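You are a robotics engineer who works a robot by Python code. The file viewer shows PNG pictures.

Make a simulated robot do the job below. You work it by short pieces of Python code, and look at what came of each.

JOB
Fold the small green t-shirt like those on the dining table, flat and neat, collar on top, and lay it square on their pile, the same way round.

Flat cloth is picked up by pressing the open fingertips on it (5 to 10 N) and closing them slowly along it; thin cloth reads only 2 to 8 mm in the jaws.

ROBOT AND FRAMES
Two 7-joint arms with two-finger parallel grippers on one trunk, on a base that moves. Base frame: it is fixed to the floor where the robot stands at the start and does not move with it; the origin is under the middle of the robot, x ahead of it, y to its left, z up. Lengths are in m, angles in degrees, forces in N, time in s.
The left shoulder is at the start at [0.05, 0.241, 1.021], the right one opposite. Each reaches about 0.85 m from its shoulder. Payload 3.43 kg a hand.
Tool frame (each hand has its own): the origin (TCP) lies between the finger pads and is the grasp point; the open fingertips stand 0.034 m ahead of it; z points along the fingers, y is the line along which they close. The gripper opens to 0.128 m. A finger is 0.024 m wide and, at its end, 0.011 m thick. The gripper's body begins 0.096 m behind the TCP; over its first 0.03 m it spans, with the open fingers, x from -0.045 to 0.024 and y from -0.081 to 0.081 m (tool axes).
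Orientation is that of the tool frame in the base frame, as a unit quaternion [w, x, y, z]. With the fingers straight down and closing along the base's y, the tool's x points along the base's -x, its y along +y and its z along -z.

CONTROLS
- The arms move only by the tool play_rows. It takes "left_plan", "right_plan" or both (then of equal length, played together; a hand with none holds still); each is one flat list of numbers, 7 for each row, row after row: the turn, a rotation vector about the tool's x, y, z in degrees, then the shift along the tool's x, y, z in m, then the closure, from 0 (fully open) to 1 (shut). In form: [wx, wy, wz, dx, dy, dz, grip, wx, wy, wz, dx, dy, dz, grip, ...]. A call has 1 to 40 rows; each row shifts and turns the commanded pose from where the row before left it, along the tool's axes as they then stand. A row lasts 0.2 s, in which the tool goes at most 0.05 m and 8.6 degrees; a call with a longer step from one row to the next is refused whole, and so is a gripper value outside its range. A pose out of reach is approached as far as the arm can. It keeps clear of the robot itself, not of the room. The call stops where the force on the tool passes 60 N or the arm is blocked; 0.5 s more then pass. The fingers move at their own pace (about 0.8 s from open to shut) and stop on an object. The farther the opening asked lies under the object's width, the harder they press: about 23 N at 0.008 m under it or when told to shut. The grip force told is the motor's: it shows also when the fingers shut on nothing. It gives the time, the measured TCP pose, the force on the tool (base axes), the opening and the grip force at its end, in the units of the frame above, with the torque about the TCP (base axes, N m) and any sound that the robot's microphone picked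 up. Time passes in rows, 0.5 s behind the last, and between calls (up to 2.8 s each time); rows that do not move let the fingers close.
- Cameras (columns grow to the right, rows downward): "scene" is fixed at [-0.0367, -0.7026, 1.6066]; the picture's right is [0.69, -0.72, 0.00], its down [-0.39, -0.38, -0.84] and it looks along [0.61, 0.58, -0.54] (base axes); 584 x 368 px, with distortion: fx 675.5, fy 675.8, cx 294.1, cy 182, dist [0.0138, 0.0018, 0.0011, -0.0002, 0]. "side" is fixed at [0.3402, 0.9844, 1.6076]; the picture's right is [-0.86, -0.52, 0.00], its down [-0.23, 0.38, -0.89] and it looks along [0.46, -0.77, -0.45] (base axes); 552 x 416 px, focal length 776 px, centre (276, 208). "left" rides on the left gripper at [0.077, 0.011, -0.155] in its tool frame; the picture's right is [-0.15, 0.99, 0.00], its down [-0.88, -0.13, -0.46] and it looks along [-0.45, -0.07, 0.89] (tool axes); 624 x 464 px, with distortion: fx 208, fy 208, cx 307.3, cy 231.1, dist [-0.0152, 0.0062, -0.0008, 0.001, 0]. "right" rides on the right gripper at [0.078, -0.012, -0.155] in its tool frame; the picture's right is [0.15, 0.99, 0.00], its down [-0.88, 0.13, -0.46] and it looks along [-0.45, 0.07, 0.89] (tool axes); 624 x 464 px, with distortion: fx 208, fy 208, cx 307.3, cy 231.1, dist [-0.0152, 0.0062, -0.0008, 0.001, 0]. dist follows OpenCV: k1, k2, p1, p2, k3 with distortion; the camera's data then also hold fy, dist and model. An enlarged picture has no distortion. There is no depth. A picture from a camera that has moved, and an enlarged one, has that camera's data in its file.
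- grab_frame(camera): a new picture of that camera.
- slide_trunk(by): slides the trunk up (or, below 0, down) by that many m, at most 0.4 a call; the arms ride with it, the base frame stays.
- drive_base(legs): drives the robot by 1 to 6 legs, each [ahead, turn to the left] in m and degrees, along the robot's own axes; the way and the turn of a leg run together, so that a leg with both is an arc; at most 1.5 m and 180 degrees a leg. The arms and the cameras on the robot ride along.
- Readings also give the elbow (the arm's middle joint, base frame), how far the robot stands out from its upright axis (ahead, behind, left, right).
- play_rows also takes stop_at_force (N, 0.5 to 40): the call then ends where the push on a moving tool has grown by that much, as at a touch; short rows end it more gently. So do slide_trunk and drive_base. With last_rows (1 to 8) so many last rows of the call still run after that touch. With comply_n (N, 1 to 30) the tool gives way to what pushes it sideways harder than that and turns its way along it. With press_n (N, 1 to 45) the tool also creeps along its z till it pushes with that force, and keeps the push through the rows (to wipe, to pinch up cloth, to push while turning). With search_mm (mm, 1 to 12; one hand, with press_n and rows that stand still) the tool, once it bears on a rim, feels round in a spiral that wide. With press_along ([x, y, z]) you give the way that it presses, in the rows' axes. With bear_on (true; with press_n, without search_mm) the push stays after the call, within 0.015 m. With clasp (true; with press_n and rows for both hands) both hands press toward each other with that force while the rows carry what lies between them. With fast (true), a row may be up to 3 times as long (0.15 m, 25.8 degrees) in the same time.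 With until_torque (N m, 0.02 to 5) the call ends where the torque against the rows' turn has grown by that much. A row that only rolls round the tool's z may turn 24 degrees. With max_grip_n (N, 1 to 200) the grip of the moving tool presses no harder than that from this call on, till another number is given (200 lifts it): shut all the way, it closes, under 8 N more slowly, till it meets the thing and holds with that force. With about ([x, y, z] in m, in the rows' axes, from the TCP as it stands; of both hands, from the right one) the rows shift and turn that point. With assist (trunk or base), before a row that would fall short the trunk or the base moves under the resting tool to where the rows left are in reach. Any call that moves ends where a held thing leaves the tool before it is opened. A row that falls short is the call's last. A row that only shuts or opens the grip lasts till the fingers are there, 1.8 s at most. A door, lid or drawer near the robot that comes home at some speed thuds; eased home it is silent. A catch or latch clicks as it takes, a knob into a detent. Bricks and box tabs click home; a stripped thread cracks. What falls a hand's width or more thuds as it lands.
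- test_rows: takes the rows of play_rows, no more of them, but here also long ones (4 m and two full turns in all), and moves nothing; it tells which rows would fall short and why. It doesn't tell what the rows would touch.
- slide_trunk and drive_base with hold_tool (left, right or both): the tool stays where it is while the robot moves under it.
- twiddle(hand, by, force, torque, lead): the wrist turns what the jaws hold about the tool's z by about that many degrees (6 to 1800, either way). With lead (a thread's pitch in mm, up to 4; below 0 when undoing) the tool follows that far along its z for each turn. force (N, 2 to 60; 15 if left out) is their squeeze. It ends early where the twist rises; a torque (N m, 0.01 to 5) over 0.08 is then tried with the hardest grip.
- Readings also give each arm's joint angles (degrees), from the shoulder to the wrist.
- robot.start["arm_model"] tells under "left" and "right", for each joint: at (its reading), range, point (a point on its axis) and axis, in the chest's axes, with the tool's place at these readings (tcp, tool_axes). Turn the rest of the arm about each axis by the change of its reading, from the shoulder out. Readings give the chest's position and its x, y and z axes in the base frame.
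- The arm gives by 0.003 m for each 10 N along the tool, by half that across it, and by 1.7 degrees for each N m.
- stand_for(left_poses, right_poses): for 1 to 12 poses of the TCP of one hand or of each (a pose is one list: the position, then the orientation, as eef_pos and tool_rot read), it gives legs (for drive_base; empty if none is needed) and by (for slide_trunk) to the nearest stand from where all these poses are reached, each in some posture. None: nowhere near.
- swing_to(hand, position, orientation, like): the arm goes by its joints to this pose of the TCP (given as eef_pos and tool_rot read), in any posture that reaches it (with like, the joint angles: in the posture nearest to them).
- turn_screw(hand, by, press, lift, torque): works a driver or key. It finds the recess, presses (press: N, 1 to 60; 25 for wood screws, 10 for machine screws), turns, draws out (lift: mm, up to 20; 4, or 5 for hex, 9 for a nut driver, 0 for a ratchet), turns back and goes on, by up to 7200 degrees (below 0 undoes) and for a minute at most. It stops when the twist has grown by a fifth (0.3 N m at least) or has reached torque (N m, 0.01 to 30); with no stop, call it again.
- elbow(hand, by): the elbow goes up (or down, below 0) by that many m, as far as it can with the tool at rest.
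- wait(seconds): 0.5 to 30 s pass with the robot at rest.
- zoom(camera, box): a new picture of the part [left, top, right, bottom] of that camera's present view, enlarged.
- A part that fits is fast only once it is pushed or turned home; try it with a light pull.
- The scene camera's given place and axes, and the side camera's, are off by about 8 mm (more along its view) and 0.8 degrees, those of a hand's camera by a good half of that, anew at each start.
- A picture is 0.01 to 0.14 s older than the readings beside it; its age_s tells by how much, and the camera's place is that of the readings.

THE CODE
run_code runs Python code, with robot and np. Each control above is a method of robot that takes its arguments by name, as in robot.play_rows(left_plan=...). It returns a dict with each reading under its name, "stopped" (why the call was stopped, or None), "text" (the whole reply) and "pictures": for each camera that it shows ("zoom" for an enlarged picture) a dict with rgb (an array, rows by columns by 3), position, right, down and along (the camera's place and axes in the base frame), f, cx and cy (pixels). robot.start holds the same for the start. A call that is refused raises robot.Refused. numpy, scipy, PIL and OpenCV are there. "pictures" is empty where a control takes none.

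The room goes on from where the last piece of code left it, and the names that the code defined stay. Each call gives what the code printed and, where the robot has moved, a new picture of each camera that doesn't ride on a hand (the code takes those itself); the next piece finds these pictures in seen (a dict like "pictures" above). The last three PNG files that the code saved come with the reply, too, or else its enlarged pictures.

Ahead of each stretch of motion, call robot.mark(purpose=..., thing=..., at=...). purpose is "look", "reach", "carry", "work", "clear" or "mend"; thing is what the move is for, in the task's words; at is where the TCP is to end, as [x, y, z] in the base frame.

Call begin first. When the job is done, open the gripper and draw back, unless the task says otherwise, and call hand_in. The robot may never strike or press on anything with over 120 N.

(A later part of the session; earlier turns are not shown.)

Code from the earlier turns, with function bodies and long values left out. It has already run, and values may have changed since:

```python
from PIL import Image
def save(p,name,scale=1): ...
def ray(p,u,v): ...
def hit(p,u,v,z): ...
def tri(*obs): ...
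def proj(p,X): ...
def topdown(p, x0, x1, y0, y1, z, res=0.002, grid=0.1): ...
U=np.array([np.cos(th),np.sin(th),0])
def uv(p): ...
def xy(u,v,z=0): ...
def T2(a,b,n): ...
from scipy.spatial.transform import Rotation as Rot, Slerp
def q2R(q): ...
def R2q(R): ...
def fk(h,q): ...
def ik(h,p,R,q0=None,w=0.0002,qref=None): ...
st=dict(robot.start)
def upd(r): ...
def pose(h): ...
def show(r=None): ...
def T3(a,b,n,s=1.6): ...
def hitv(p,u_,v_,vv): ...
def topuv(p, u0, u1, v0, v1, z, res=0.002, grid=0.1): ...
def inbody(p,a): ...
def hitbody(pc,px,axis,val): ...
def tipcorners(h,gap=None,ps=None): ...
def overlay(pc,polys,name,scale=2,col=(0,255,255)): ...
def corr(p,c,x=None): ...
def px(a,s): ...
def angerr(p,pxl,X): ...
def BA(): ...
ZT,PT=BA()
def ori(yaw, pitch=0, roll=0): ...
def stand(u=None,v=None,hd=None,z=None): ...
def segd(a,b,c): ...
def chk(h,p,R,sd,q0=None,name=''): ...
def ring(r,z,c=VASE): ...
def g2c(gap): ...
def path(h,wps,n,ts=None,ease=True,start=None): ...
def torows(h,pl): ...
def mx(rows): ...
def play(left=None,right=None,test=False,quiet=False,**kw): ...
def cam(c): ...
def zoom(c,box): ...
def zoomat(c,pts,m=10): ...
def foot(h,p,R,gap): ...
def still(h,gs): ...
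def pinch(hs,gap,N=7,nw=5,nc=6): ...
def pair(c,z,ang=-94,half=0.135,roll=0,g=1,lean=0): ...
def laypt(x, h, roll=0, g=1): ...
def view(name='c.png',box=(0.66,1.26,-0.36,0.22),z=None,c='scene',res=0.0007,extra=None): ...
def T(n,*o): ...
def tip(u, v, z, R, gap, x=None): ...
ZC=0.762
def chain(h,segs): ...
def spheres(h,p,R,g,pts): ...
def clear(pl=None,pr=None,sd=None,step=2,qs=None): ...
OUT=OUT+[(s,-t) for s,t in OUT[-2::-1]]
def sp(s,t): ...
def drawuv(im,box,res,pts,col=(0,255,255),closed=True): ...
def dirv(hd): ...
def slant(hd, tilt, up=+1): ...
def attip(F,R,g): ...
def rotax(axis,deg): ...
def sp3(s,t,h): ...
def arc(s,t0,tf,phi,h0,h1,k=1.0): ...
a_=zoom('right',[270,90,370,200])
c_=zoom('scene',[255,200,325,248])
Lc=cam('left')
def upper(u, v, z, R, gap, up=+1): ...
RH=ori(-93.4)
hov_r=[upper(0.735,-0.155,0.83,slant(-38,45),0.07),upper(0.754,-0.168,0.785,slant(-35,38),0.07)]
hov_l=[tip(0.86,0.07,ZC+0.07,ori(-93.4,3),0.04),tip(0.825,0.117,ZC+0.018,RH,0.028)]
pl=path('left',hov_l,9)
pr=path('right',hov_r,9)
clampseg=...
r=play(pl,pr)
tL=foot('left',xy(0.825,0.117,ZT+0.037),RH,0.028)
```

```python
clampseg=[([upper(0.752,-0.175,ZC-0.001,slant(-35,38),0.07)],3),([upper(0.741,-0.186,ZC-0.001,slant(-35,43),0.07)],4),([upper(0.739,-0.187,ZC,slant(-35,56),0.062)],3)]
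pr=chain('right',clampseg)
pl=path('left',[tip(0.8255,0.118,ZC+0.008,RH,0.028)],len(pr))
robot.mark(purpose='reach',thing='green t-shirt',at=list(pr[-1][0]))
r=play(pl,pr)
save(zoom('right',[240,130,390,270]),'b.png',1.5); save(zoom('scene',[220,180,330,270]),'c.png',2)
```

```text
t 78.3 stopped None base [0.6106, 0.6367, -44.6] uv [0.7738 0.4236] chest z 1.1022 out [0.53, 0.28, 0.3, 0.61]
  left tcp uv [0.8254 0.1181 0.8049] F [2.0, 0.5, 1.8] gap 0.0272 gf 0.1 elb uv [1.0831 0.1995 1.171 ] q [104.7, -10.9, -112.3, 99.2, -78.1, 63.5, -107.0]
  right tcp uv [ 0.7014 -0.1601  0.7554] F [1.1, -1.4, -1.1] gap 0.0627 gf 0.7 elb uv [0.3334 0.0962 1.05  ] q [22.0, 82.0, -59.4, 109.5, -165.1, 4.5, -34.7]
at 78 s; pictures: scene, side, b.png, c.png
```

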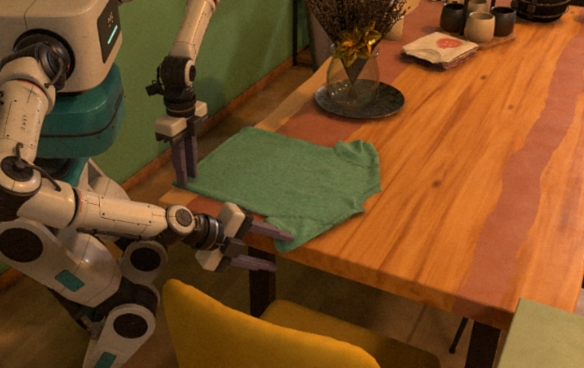

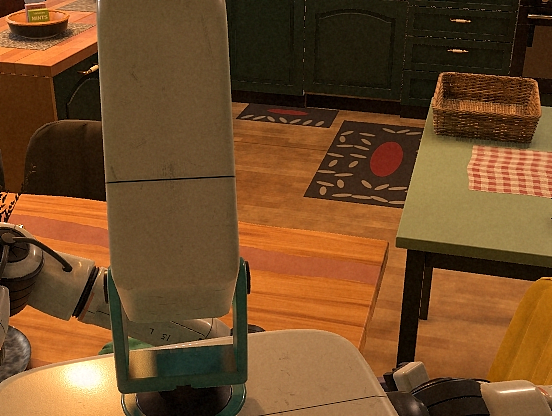

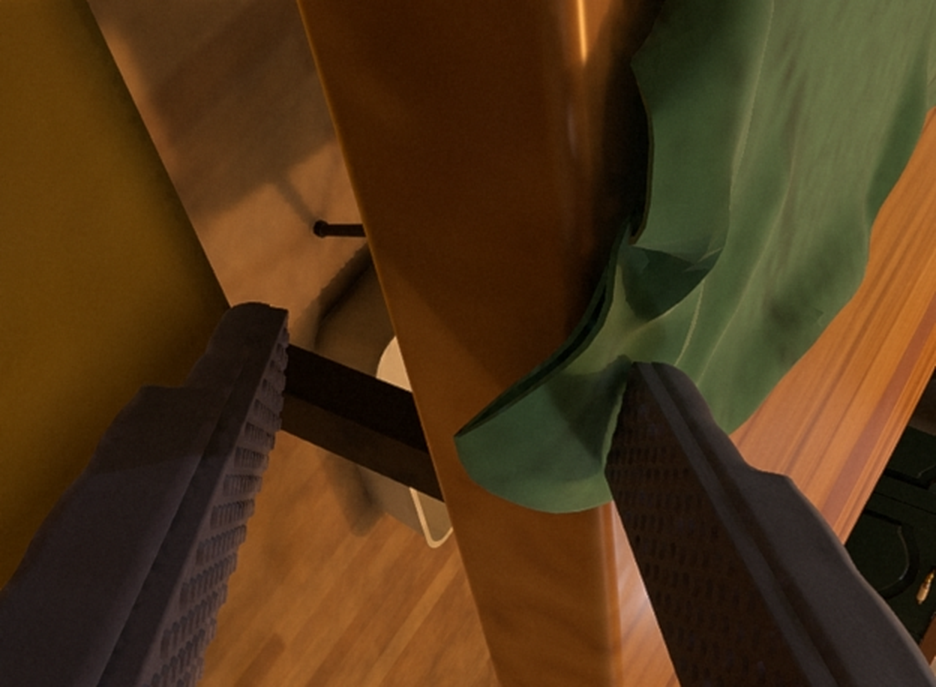

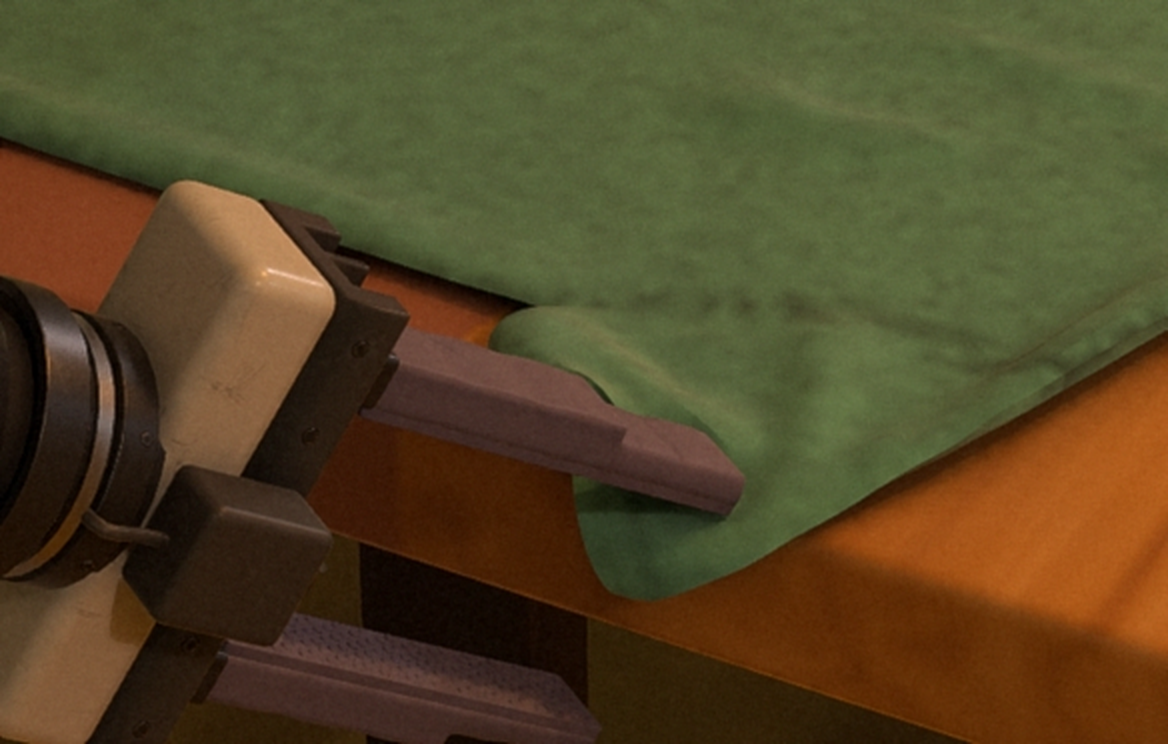

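```python
a_=zoom('right',[240,130,390,270]); c_=zoom('scene',[220,180,330,270])
p,R=pose('right')
o,d=ray(a_,*px((456,436),1.5))
for t in np.arange(0.15,0.21,0.005):
    X=o+t*d; print(round(t,3),uv(X),R.T@(X-p),np.round((proj(c_,X)[0]+.5)*2))
print('upper edge',uv(p+R@np.array([0,st['right_finger_gap']/2,0.034])))
```

```text
0.15 [ 0.7009 -0.1488  0.7576] [ 0.009 -0.002 -0.007] [504. 555.]
0.155 [ 0.703  -0.1527  0.7554] [ 0.007  -0.0016 -0.0024] [522. 561.]
0.16 [ 0.7052 -0.1567  0.7533] [ 0.005  -0.0011  0.0021] [541. 568.]
0.165 [ 0.7074 -0.1606  0.7511] [ 0.003  -0.0007  0.0067] [559. 574.]
0.17 [ 0.7096 -0.1645  0.7489] [ 0.0011 -0.0002  0.0113] [578. 580.]
0.175 [ 0.7118 -0.1685  0.7467] [-0.0009  0.0002  0.0158] [596. 587.]
0.18 [ 0.7139 -0.1724  0.7446] [-0.0029  0.0007  0.0204] [614. 593.]
0.185 [ 0.7161 -0.1764  0.7424] [-0.0049  0.0011  0.025 ] [633. 599.]
0.19 [ 0.7183 -0.1803  0.7402] [-0.0068  0.0016  0.0296] [651. 606.]
0.195 [ 0.7205 -0.1842  0.738 ] [-0.0088  0.002   0.0341] [669. 612.]
0.2 [ 0.7226 -0.1882  0.7358] [-0.0108  0.0025  0.0387] [687. 618.]
0.205 [ 0.7248 -0.1921  0.7337] [-0.0128  0.0029  0.0433] [705. 624.]
upper edge [ 0.7389 -0.1863  0.7624]
at 78 s; pictures: 150_zoom.png, 151_zoom.png
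```

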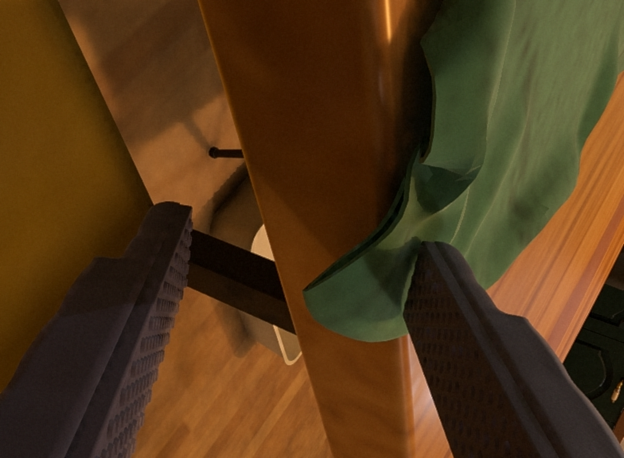

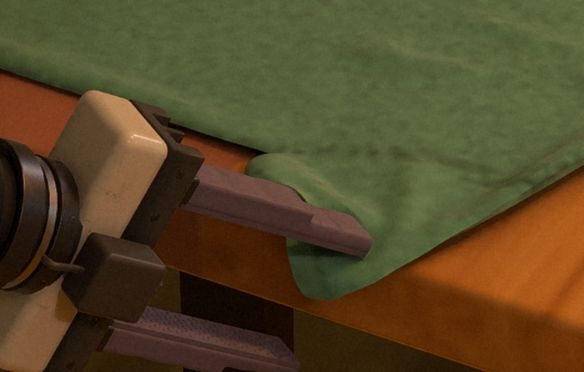

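```python
def lower(u,v,z,R,gap,up=+1,g=None):
    return (xy(u,v,z)-R@np.array([0,-up*gap/2,0.034]),R,g2c(gap) if g is None else g)
Rk=slant(-35,56)
seg=[([upper(0.739,-0.187,ZC+0.009,Rk,0.062),lower(0.7255,-0.177,0.721,Rk,0.062)],4),([lower(0.7265,-0.178,0.758,Rk,0.026)],5,dict(ease=False)),([lower(0.729,-0.179,0.765,Rk,0.003,g=1)],3,dict(ease=False))]
pr=chain('right',seg); pr+= [pr[-1]]
play(right=pr,test=True)
robot.mark(purpose='work',thing='green t-shirt',at=list(pr[-1][0]))
r=play(right=pr)
save(zoom('right',[240,130,390,270]),'b.png',1.5); save(zoom('scene',[220,180,330,270]),'c.png',2)
```

```text
[(0.0, 0.0081)] every row is in reach
t 81.5 stopped None base [0.6106, 0.6367, -44.6] uv [0.7738 0.4236] chest z 1.1018 out [0.52, 0.28, 0.3, 0.61]
  left tcp uv [0.8254 0.1181 0.8048] F [2.3, 1.0, 1.9] gap 0.0272 gf 0.1 elb uv [1.0822 0.1998 1.174 ] q [105.4, -11.1, -112.8, 99.2, -77.5, 62.9, -107.2]
  right tcp uv [ 0.7064 -0.1635  0.7851] F [2.4, -0.1, -1.2] gap 0.003 gf 23.4 elb uv [0.3312 0.0959 1.067 ] q [32.4, 84.9, -66.3, 112.8, -146.0, 6.6, -50.3]
at 82 s; pictures: scene, side, b.png, c.png
```

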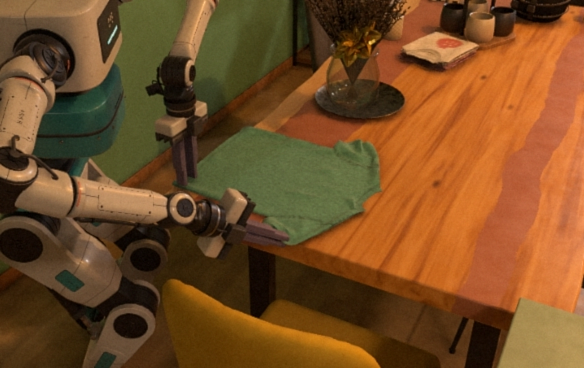

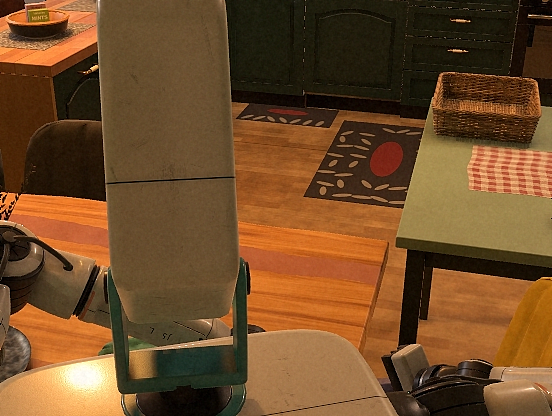

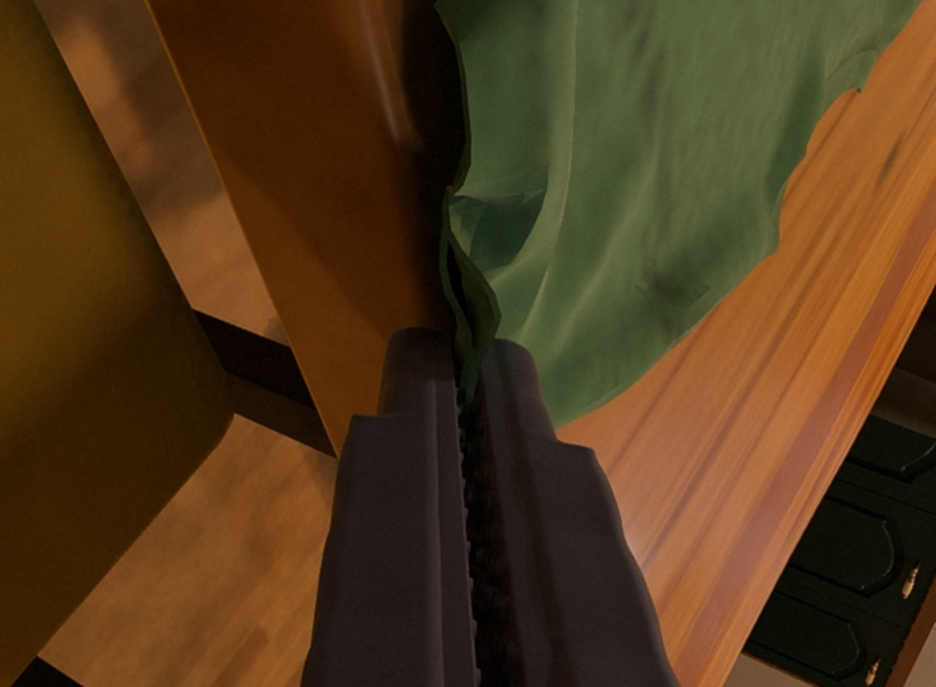

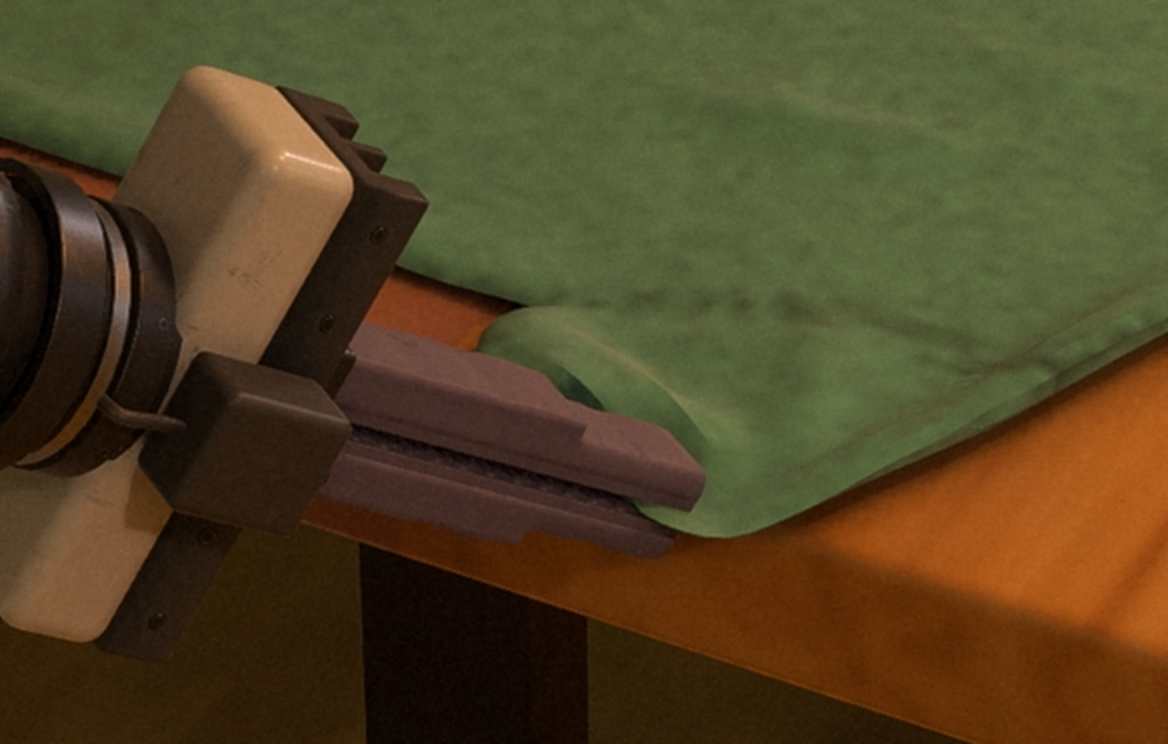

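```python
def pinch_rows(h,gap,shift,nw=3,nc=5):
    p,R=pose(h); out=[(p,R,g2c(gap))]*nw
    for k in range(1,nc+1): out.append((p+np.array(shift)*k/nc,R,float(g2c(gap)+(1-g2c(gap))*k/nc)))
    return out+[out[-1]]*2
pl=pinch_rows('left',0.028,dirv(-3.4)*0.010)
robot.mark(purpose='work',thing='green t-shirt',at=list(pl[-1][0]-[0,0,0.008]))
r=play(left=pl,press_n=7)
save(zoom('left',[230,130,400,280]),'b.png',1.5); save(zoom('scene',[160,150,330,270]),'c.png',2)
```

```text
t 83.7 stopped None base [0.6106, 0.6368, -44.6] uv [0.7738 0.4237] chest z 1.1019 out [0.52, 0.28, 0.3, 0.61]
  left tcp uv [0.8345 0.1176 0.7961] F [1.2, 1.4, 7.6] gap 0.0 gf 18.2 elb uv [1.0875 0.2002 1.171 ] q [104.7, -10.1, -114.2, 100.0, -79.1, 61.8, -107.1]
  right tcp uv [ 0.7063 -0.1632  0.7851] F [2.5, -0.1, -1.3] gap 0.003 gf 23.1 elb uv [0.3312 0.0959 1.067 ] q [32.3, 84.8, -66.2, 112.8, -146.2, 6.7, -50.2]
at 84 s; pictures: scene, side, b.png, c.png
```

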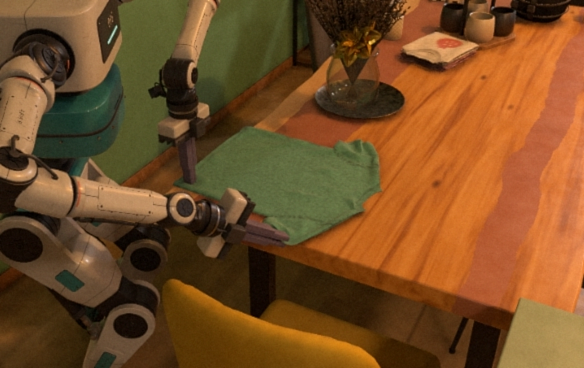

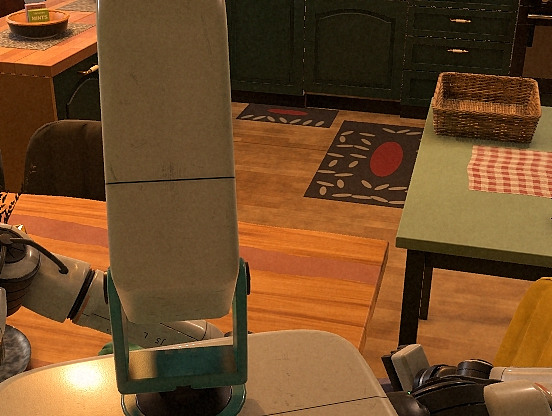

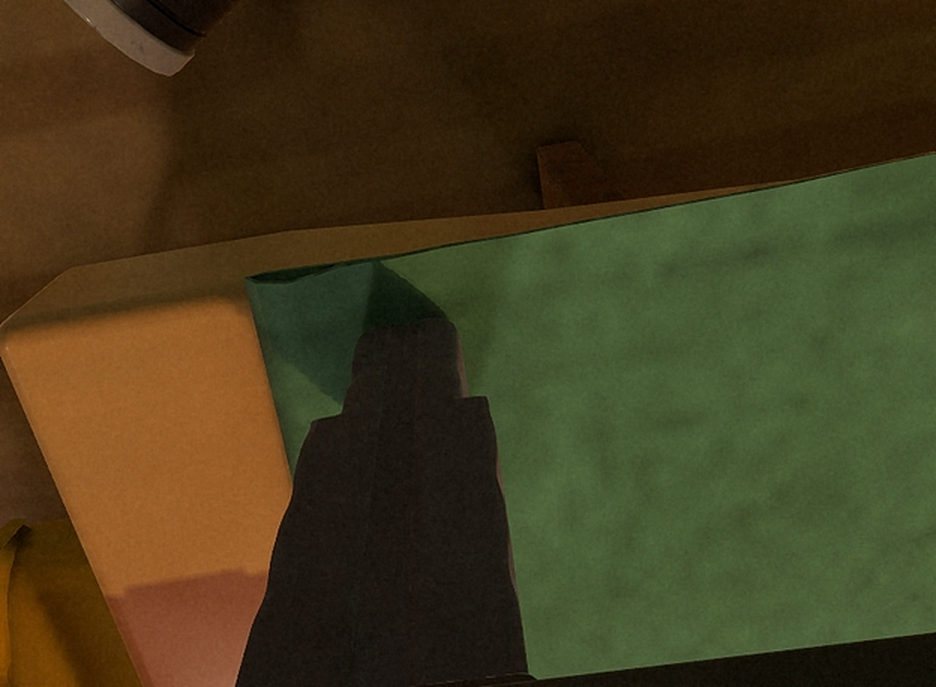

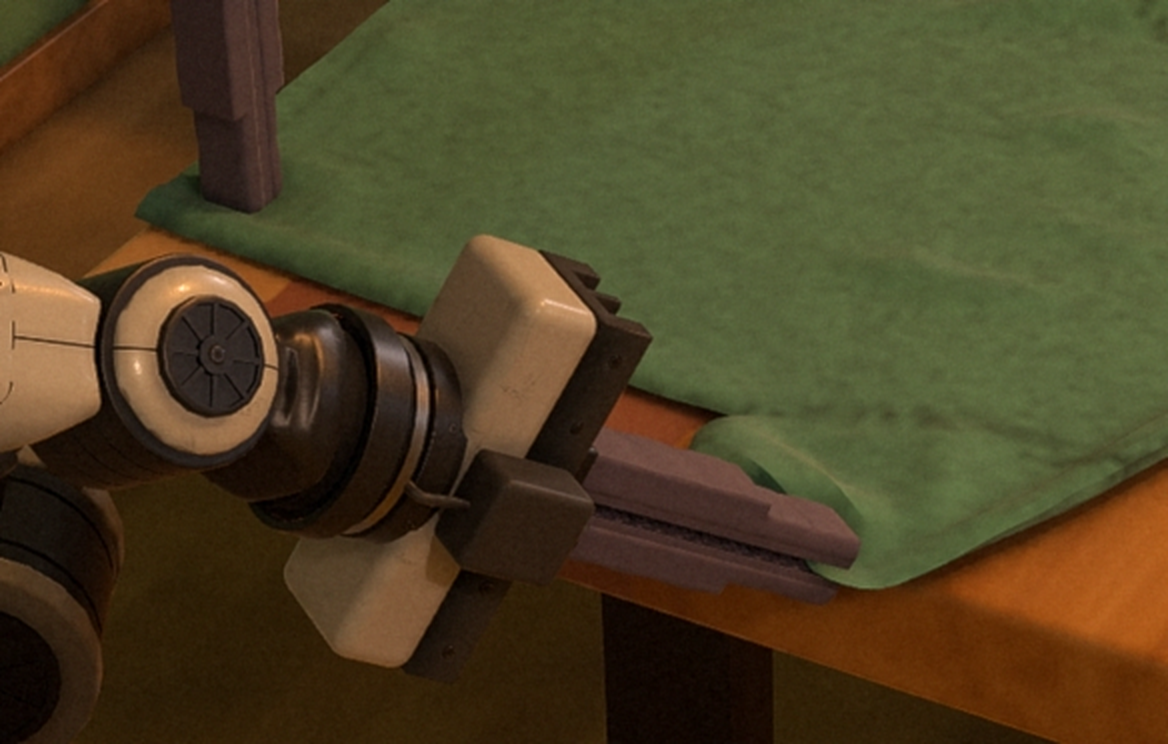

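```python
seg=[([tip(0.832,0.118,ZC+0.014,RH,0.006),tip(0.829,0.117,ZC+0.014,RH,0.034)],4,dict(ts=[0.4,1.0])),([tip(0.829,0.117,ZC+0.010,RH,0.034)],1),([tip(0.829,0.117,ZC+0.0005,RH,0.034)],2)]
pl=chain('left',seg)
robot.mark(purpose='mend',thing='green t-shirt',at=list(pl[-1][0]))
r=play(left=pl)
save(zoom('left',[230,130,400,280]),'b.png',1.5)
```

```text
t 85.3 stopped None base [0.6106, 0.6367, -44.6] uv [0.7738 0.4236] chest z 1.1019 out [0.52, 0.28, 0.3, 0.61]
  left tcp uv [0.8294 0.1166 0.7961] F [0.4, 0.4, 9.3] gap 0.034 gf 0.0 elb uv [1.0841 0.1992 1.168 ] q [104.2, -10.8, -113.8, 99.0, -78.8, 62.3, -107.3]
  right tcp uv [ 0.7063 -0.1632  0.7853] F [2.8, -0.4, -0.8] gap 0.003 gf 23.3 elb uv [0.3312 0.0959 1.067 ] q [32.3, 84.9, -66.2, 112.8, -146.2, 6.7, -50.2]
at 85 s; pictures: scene, side, b.png
```

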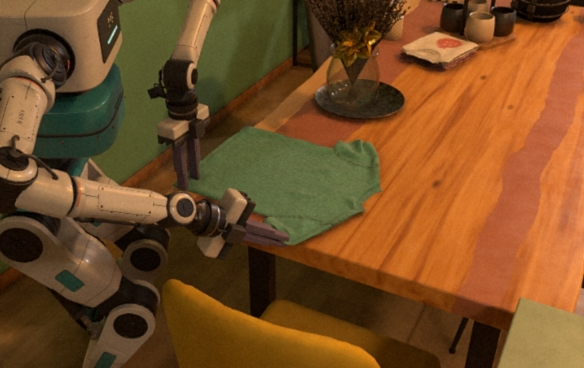

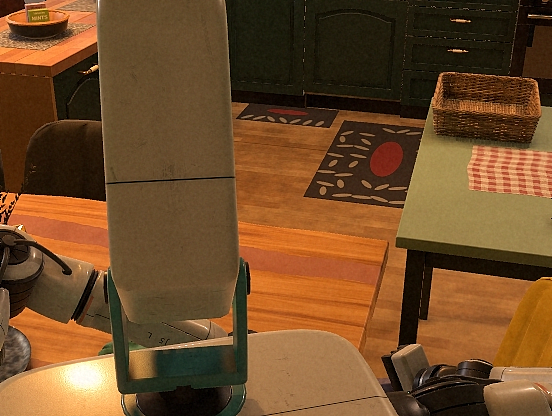

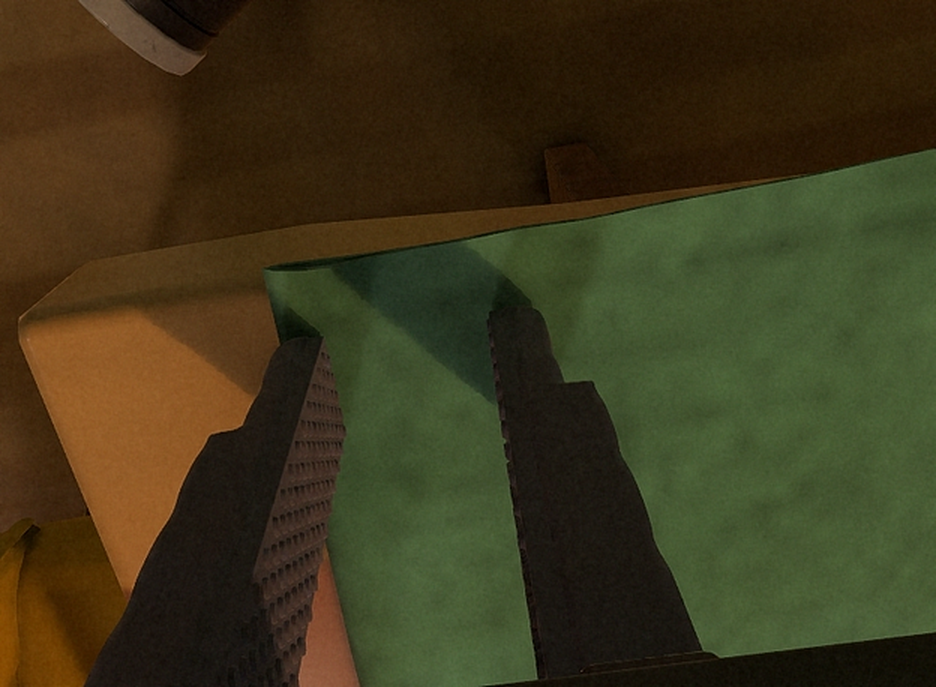

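```python
pl=pinch_rows('left',0.034,dirv(-3.4)*0.010,nw=1,nc=8)
robot.mark(purpose='work',thing='green t-shirt',at=list(pl[-1][0]))
r=play(left=pl,press_n=9)
save(zoom('left',[230,130,400,280]),'b.png',1.5); save(zoom('scene',[160,150,330,270]),'c.png',2)
```

```text
t 87.7 stopped None base [0.6106, 0.6367, -44.6] uv [0.7738 0.4236] chest z 1.1018 out [0.52, 0.28, 0.3, 0.61]
  left tcp uv [0.8372 0.116  0.7962] F [-2.7, -0.8, 9.3] gap 0.0042 gf 4.7 elb uv [1.092  0.2009 1.169 ] q [104.4, -9.3, -114.1, 100.3, -79.4, 61.7, -107.7]
  right tcp uv [ 0.7063 -0.1631  0.7855] F [2.5, -0.3, -1.2] gap 0.003 gf 23.0 elb uv [0.3312 0.0959 1.067 ] q [32.5, 84.9, -66.3, 112.9, -145.9, 6.8, -50.4]
at 88 s; pictures: scene, side, b.png, c.png
```

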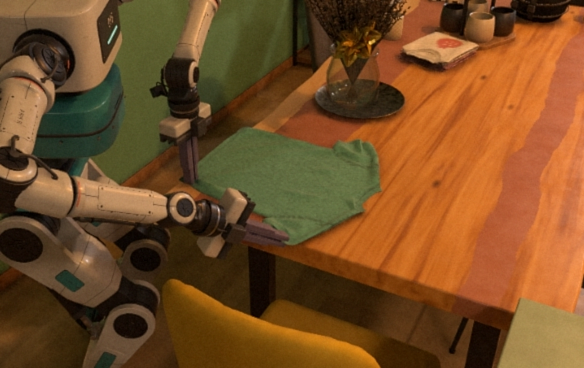

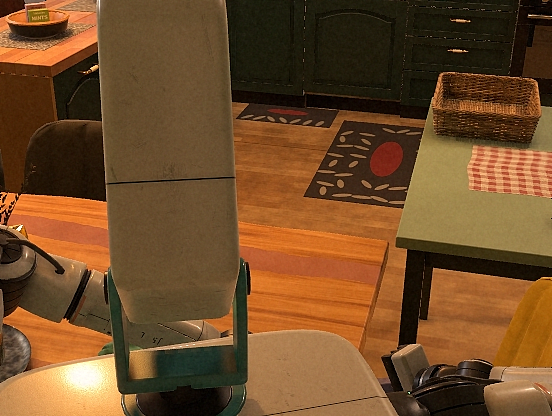

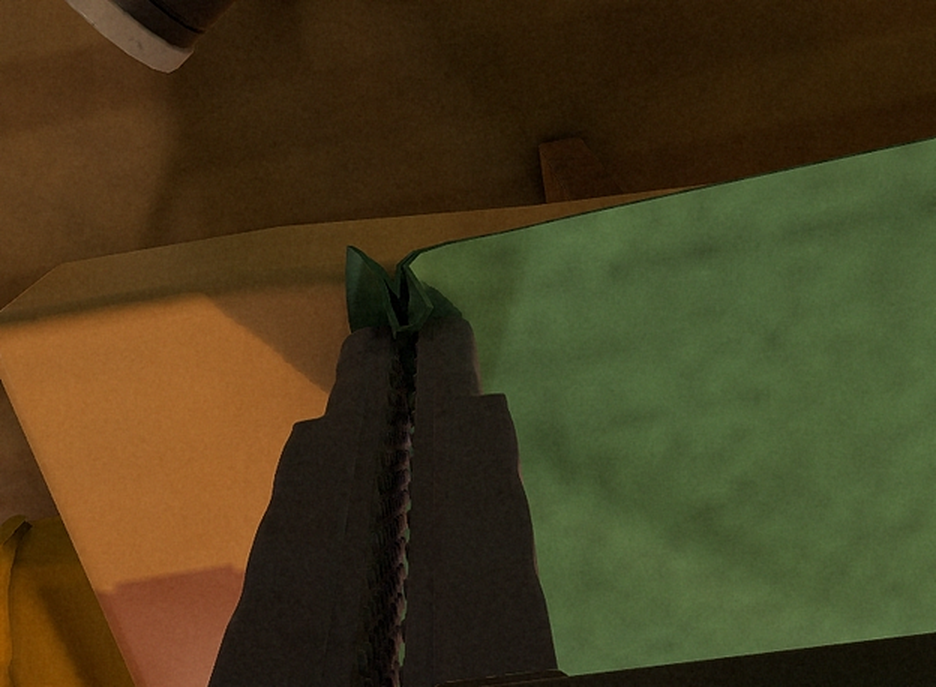

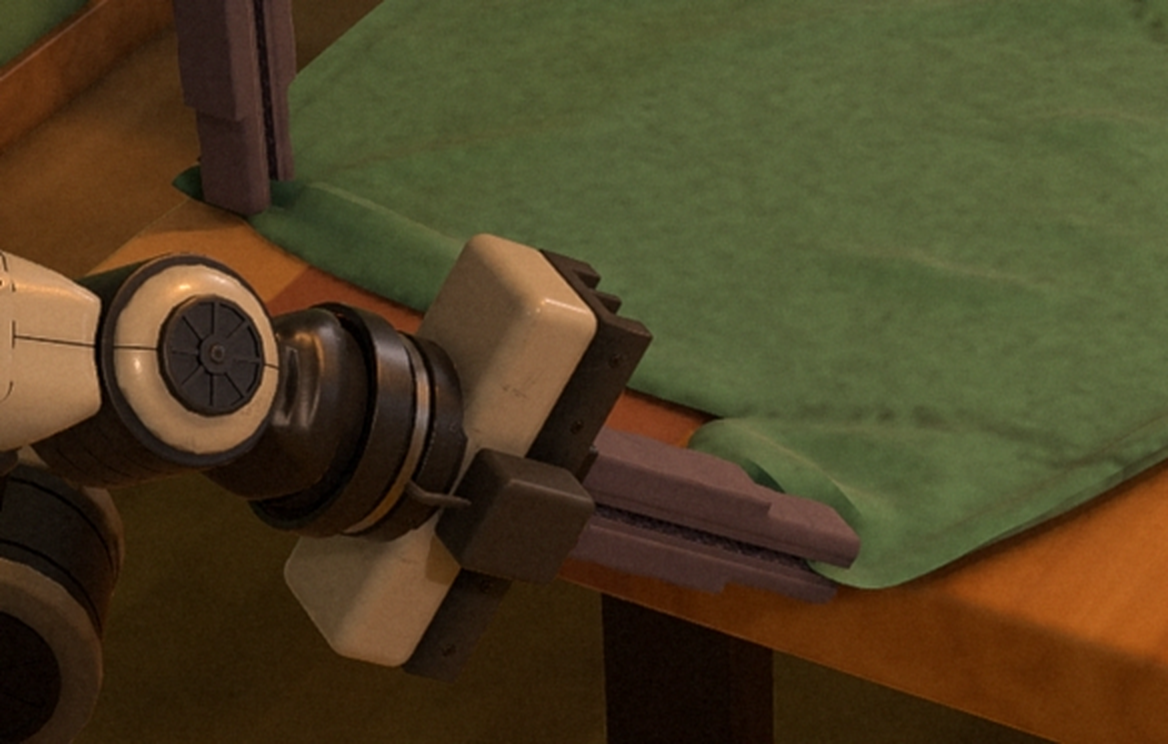

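```python
OFF={'left':np.zeros(3),'right':np.zeros(3)}
def torows(h,pl):
    p,R=pose(h); p=p+OFF[h]; out=[]
    for P_,R_,g in pl:
        out+=list(np.degrees(Rot.from_matrix(R.T@R_).as_rotvec()))+list(R.T@(P_-p))+[g]; p,R=P_,R_
    return [float(v) for v in out]
_play=play
def play(left=None,right=None,test=False,**kw):
    r=_play(left,right,test,**kw)
    if not test:
        for h,pp in(('left',left),('right',right)):
            if pp is not None:
                if 'press_n' in kw: OFF[h]=pose(h)[1][:,2]*0.0003*kw['press_n']
                else:
                    e=pp[-1][0]-pose(h)[0]; OFF[h]=e if (np.linalg.norm(e)>0.0015 and st[h+'_wrist_force'][2]>4.5 and np.linalg.norm(e)<0.006) else np.zeros(3)
    return r
OFF['left']=np.array([0,0,-0.0028])+0.0015*U
def ftip(h): p,R=pose(h); return p+R[:,2]*0.034
Rend=ori(-93.4,28,-10); Rr0=pose('right')[1]; Rl0=pose('left')[1]
def foldR(f):
    F=arc(0.335,-0.236,-0.089,f,0.008,0.016,0.97)
    F=F+(ftip0r-arc(0.335,-0.236,-0.089,0,0.008,0.016))*max(0,1-f/40)
    return attip(F,Slerp([0,180],Rot.from_matrix([Rr0,Rend]))(f).as_matrix(),1)
def foldL(f):
    F=arc(0.033,-0.127,-0.0905,f,0.004,0.017,1.0)
    F=F+(ftip0l-arc(0.033,-0.127,-0.0905,0,0.004,0.017))*max(0,1-f/90)
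    return attip(F,ori(-93.4,0,-30*f/180),1)
ftip0r=ftip('right');ftip0l=ftip('left')
print(uv(ftip0l),uv(arc(0.033,-0.127,-0.0905,0,0.004,0.017)),uv(arc(0.033,-0.127,-0.0905,180,0.004,0.017)),uv(arc(0.335,-0.236,-0.089,180,0.008,0.016)))
def ease(n): x=np.arange(1,n+1)/n; return 0.5*x+0.5*(3*x**2-2*x**3)
fs=np.r_[105*ease(14),105+75*ease(11)]
pl=[foldL(f) for f in fs];pr=[foldR(f) for f in fs]
play(pl,pr,test=True); clear(pl,pr)
robot.mark(purpose='work',thing='green t-shirt',at=list(pr[-1][0]))
r=play(pl[:14],pr[:14])
save(cam('left'),'a.png',1.5);save(cam('right'),'b.png',1.5); save(zoom('scene',[160,80,440,260]),'c.png',2)
```

```text
[0.8371 0.1158 0.7622] [0.8453 0.1196 0.7625] [0.9181 0.1153 0.7755] [ 1.012  -0.1929  0.7745]
[(1.6, 0.0077), (3.7, 0.0257)] every row is in reach
{'arms': (np.float64(0.057), 24, (24, 25)), 'obs': (np.float64(0.106), 24, 'right', 23), 'ik': (np.float64(0.0), 24, 'right')} {'left': array([  83.,   30.,  -99.,  106.,  -76.,   60., -142.]), 'right': array([  88.,   -9., -113.,   39., -103.,   79.,  -98.])}
t 91.7 stopped None base [0.6106, 0.6367, -44.6] uv [0.7738 0.4236] chest z 1.102 out [0.61, 0.28, 0.37, 0.48]
  left tcp uv [0.9015 0.1156 0.8379] F [1.4, 1.6, 2.2] gap 0.004 gf 4.3 elb uv [1.214  0.2621 1.154 ] q [101.1, 16.1, -108.7, 108.4, -73.3, 58.0, -126.4]
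  right tcp uv [ 0.8965 -0.1719  0.938 ] F [2.1, 0.1, -0.5] gap 0.003 gf 23.1 elb uv [ 0.556 -0.039  1.066] q [80.4, 37.1, -69.5, 98.9, -120.3, 90.5, -81.6]
at 92 s; pictures: scene, side, a.png, b.png, c.png
```

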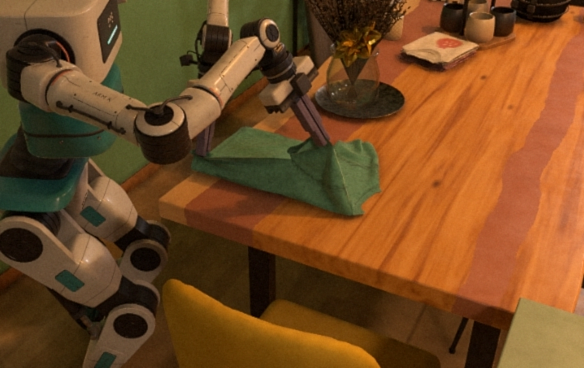

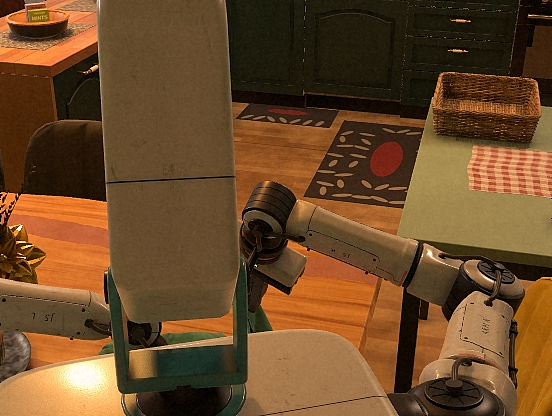

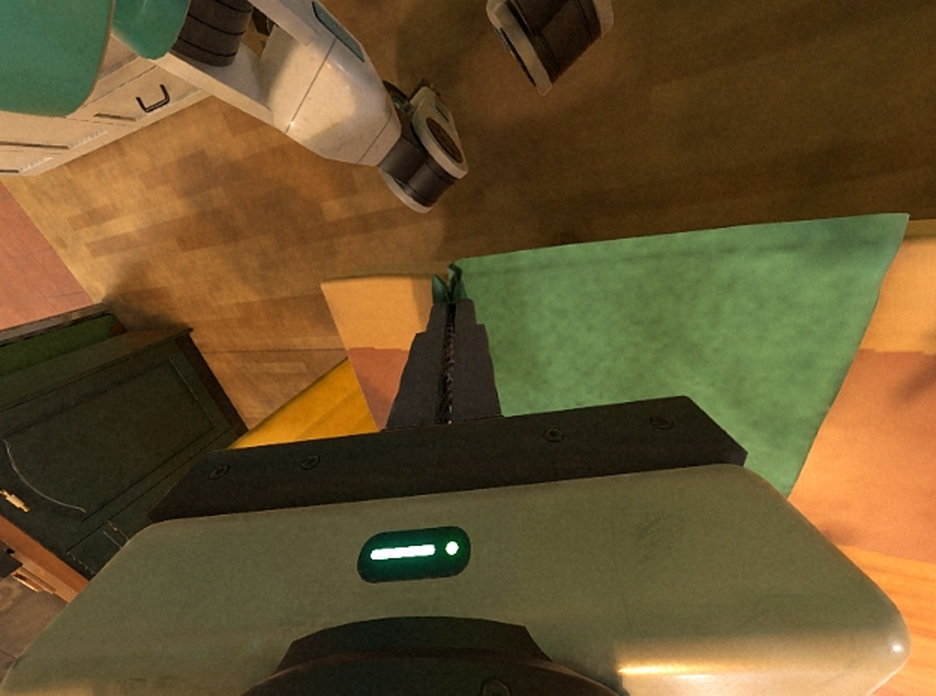

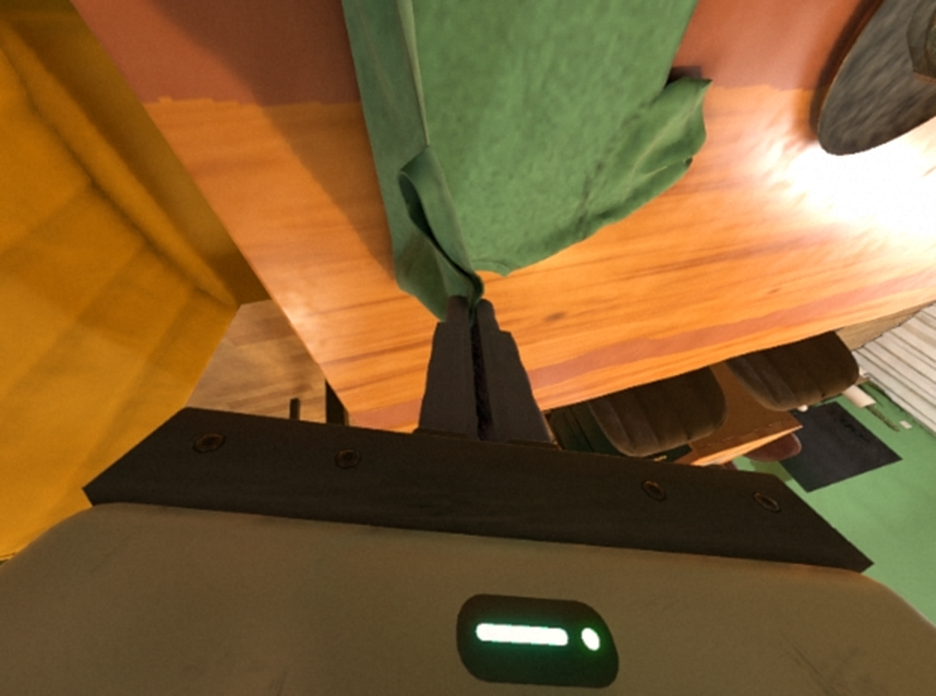

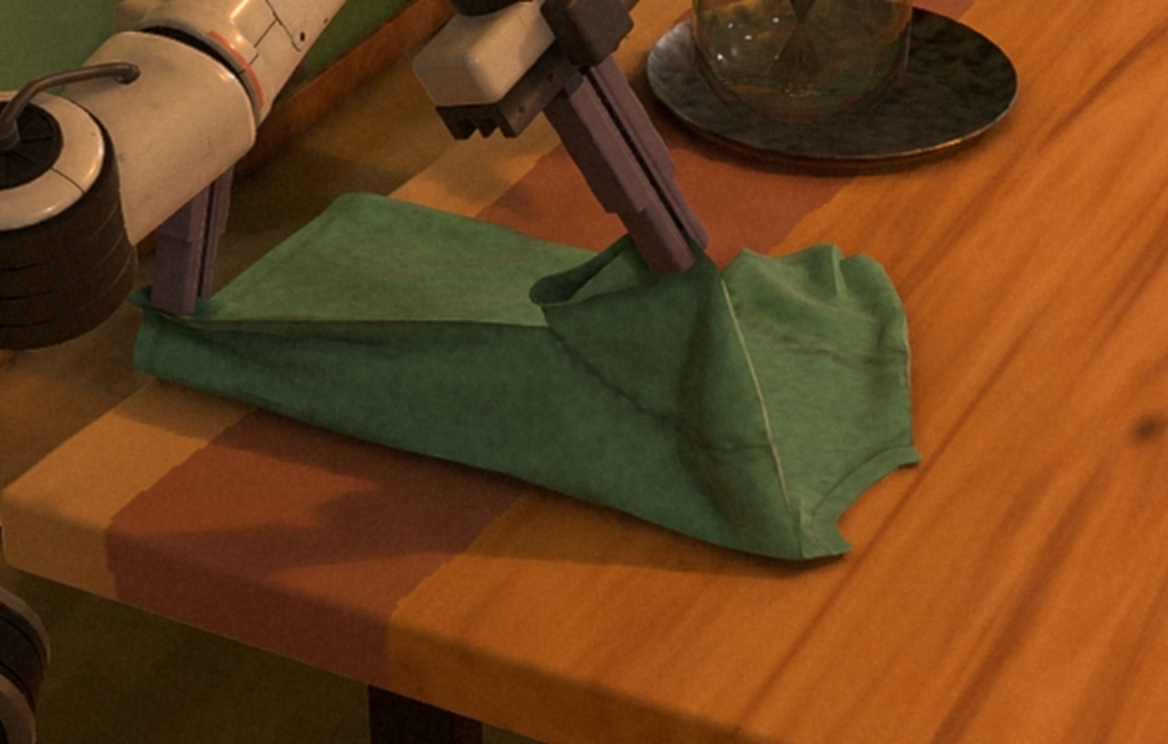

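```python
robot.mark(purpose='work',thing='green t-shirt',at=list(pr[-1][0]))
r=play(pl[14:],pr[14:])
save(cam('left'),'a.png',1.5);save(zoom('scene',[160,80,440,260]),'b.png',2); Z=view()
```

```text
t 94.6 stopped None base [0.6106, 0.6367, -44.6] uv [0.7738 0.4236] chest z 1.102 out [0.67, 0.28, 0.44, 0.3]
  left tcp uv [0.9351 0.1147 0.8046] F [3.8, -0.4, 2.8] gap 0.004 gf 4.3 elb uv [1.2617 0.3068 1.096 ] q [90.0, 28.4, -107.3, 106.0, -69.7, 53.2, -144.7]
  right tcp uv [ 1.0182 -0.1779  0.8047] F [0.4, 0.8, 1.1] gap 0.003 gf 23.1 elb uv [0.7791 0.0301 1.047 ] q [79.5, -7.0, -88.7, 39.0, -127.9, 87.2, -102.1]
at 95 s; pictures: scene, side, a.png, b.png, c.png
```

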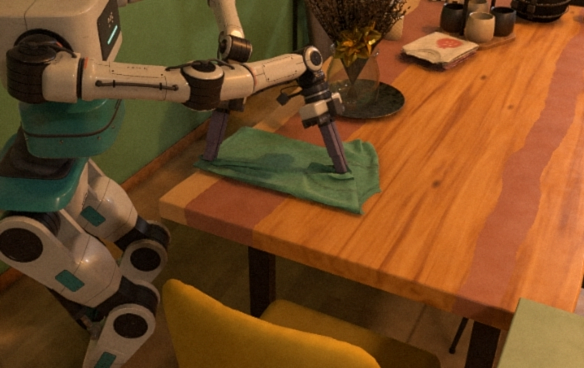

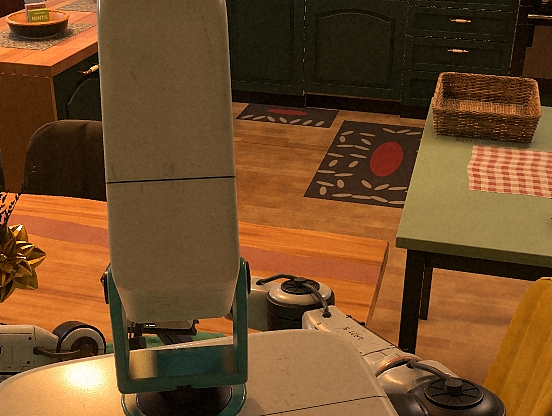

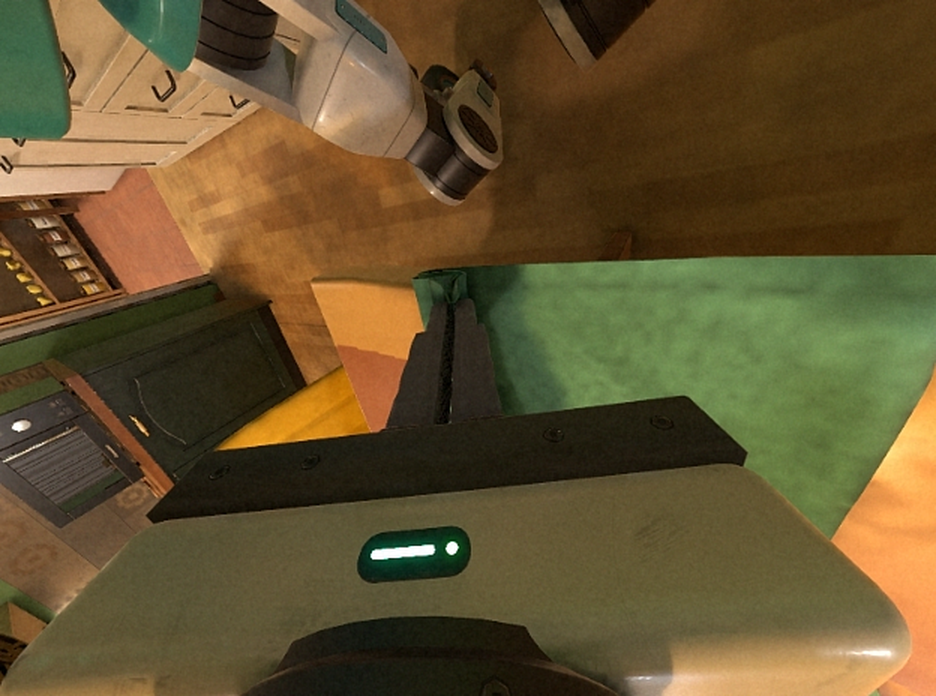

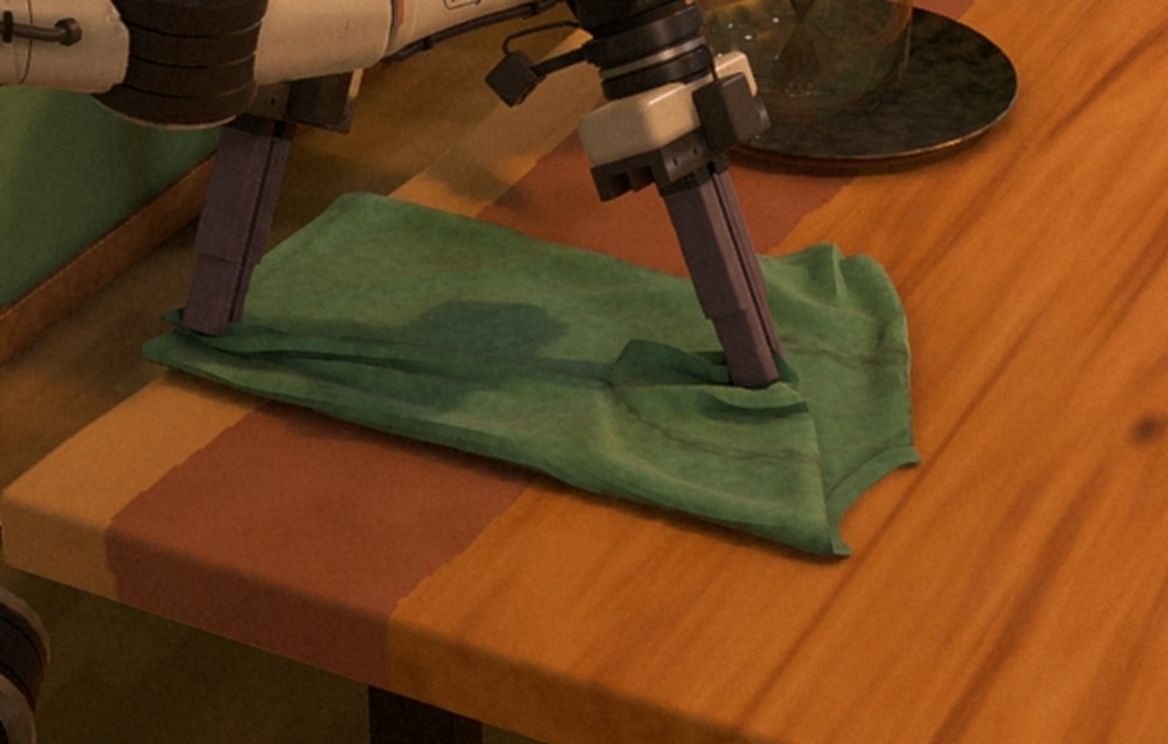

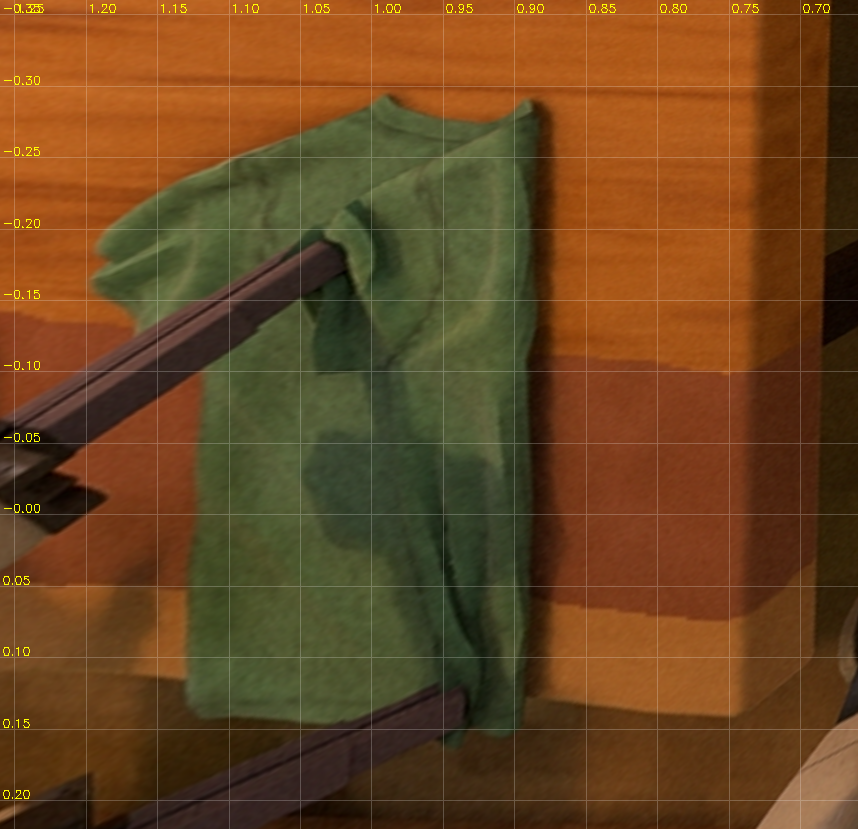

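```python
Zs=zoom('scene',[185,120,400,230]); Rr=cam('right')
box=(0.82,1.22,-0.33,0.19);res=0.0006
def ov(p,z=0.005):
    im=topuv(p,*box,ZT+z,res,0.05); drawuv(im,box,res,[sp(*o) for o in OUT]); 
    for t in(-0.0875,0.0875): drawuv(im,box,res,[sp(0,t),sp(0.44,t)],(255,255,0),False)
    return im
Image.fromarray(np.hstack([ov(Zs,0.007),ov(Rr,0.007)])).save('a.png')
save(zoom('right',[170,100,450,300]),'b.png',1.8); save(zoom('scene',[290,140,400,230]),'c.png',2)
```

```text
at 95 s; pictures: a.png, b.png, c.png
```

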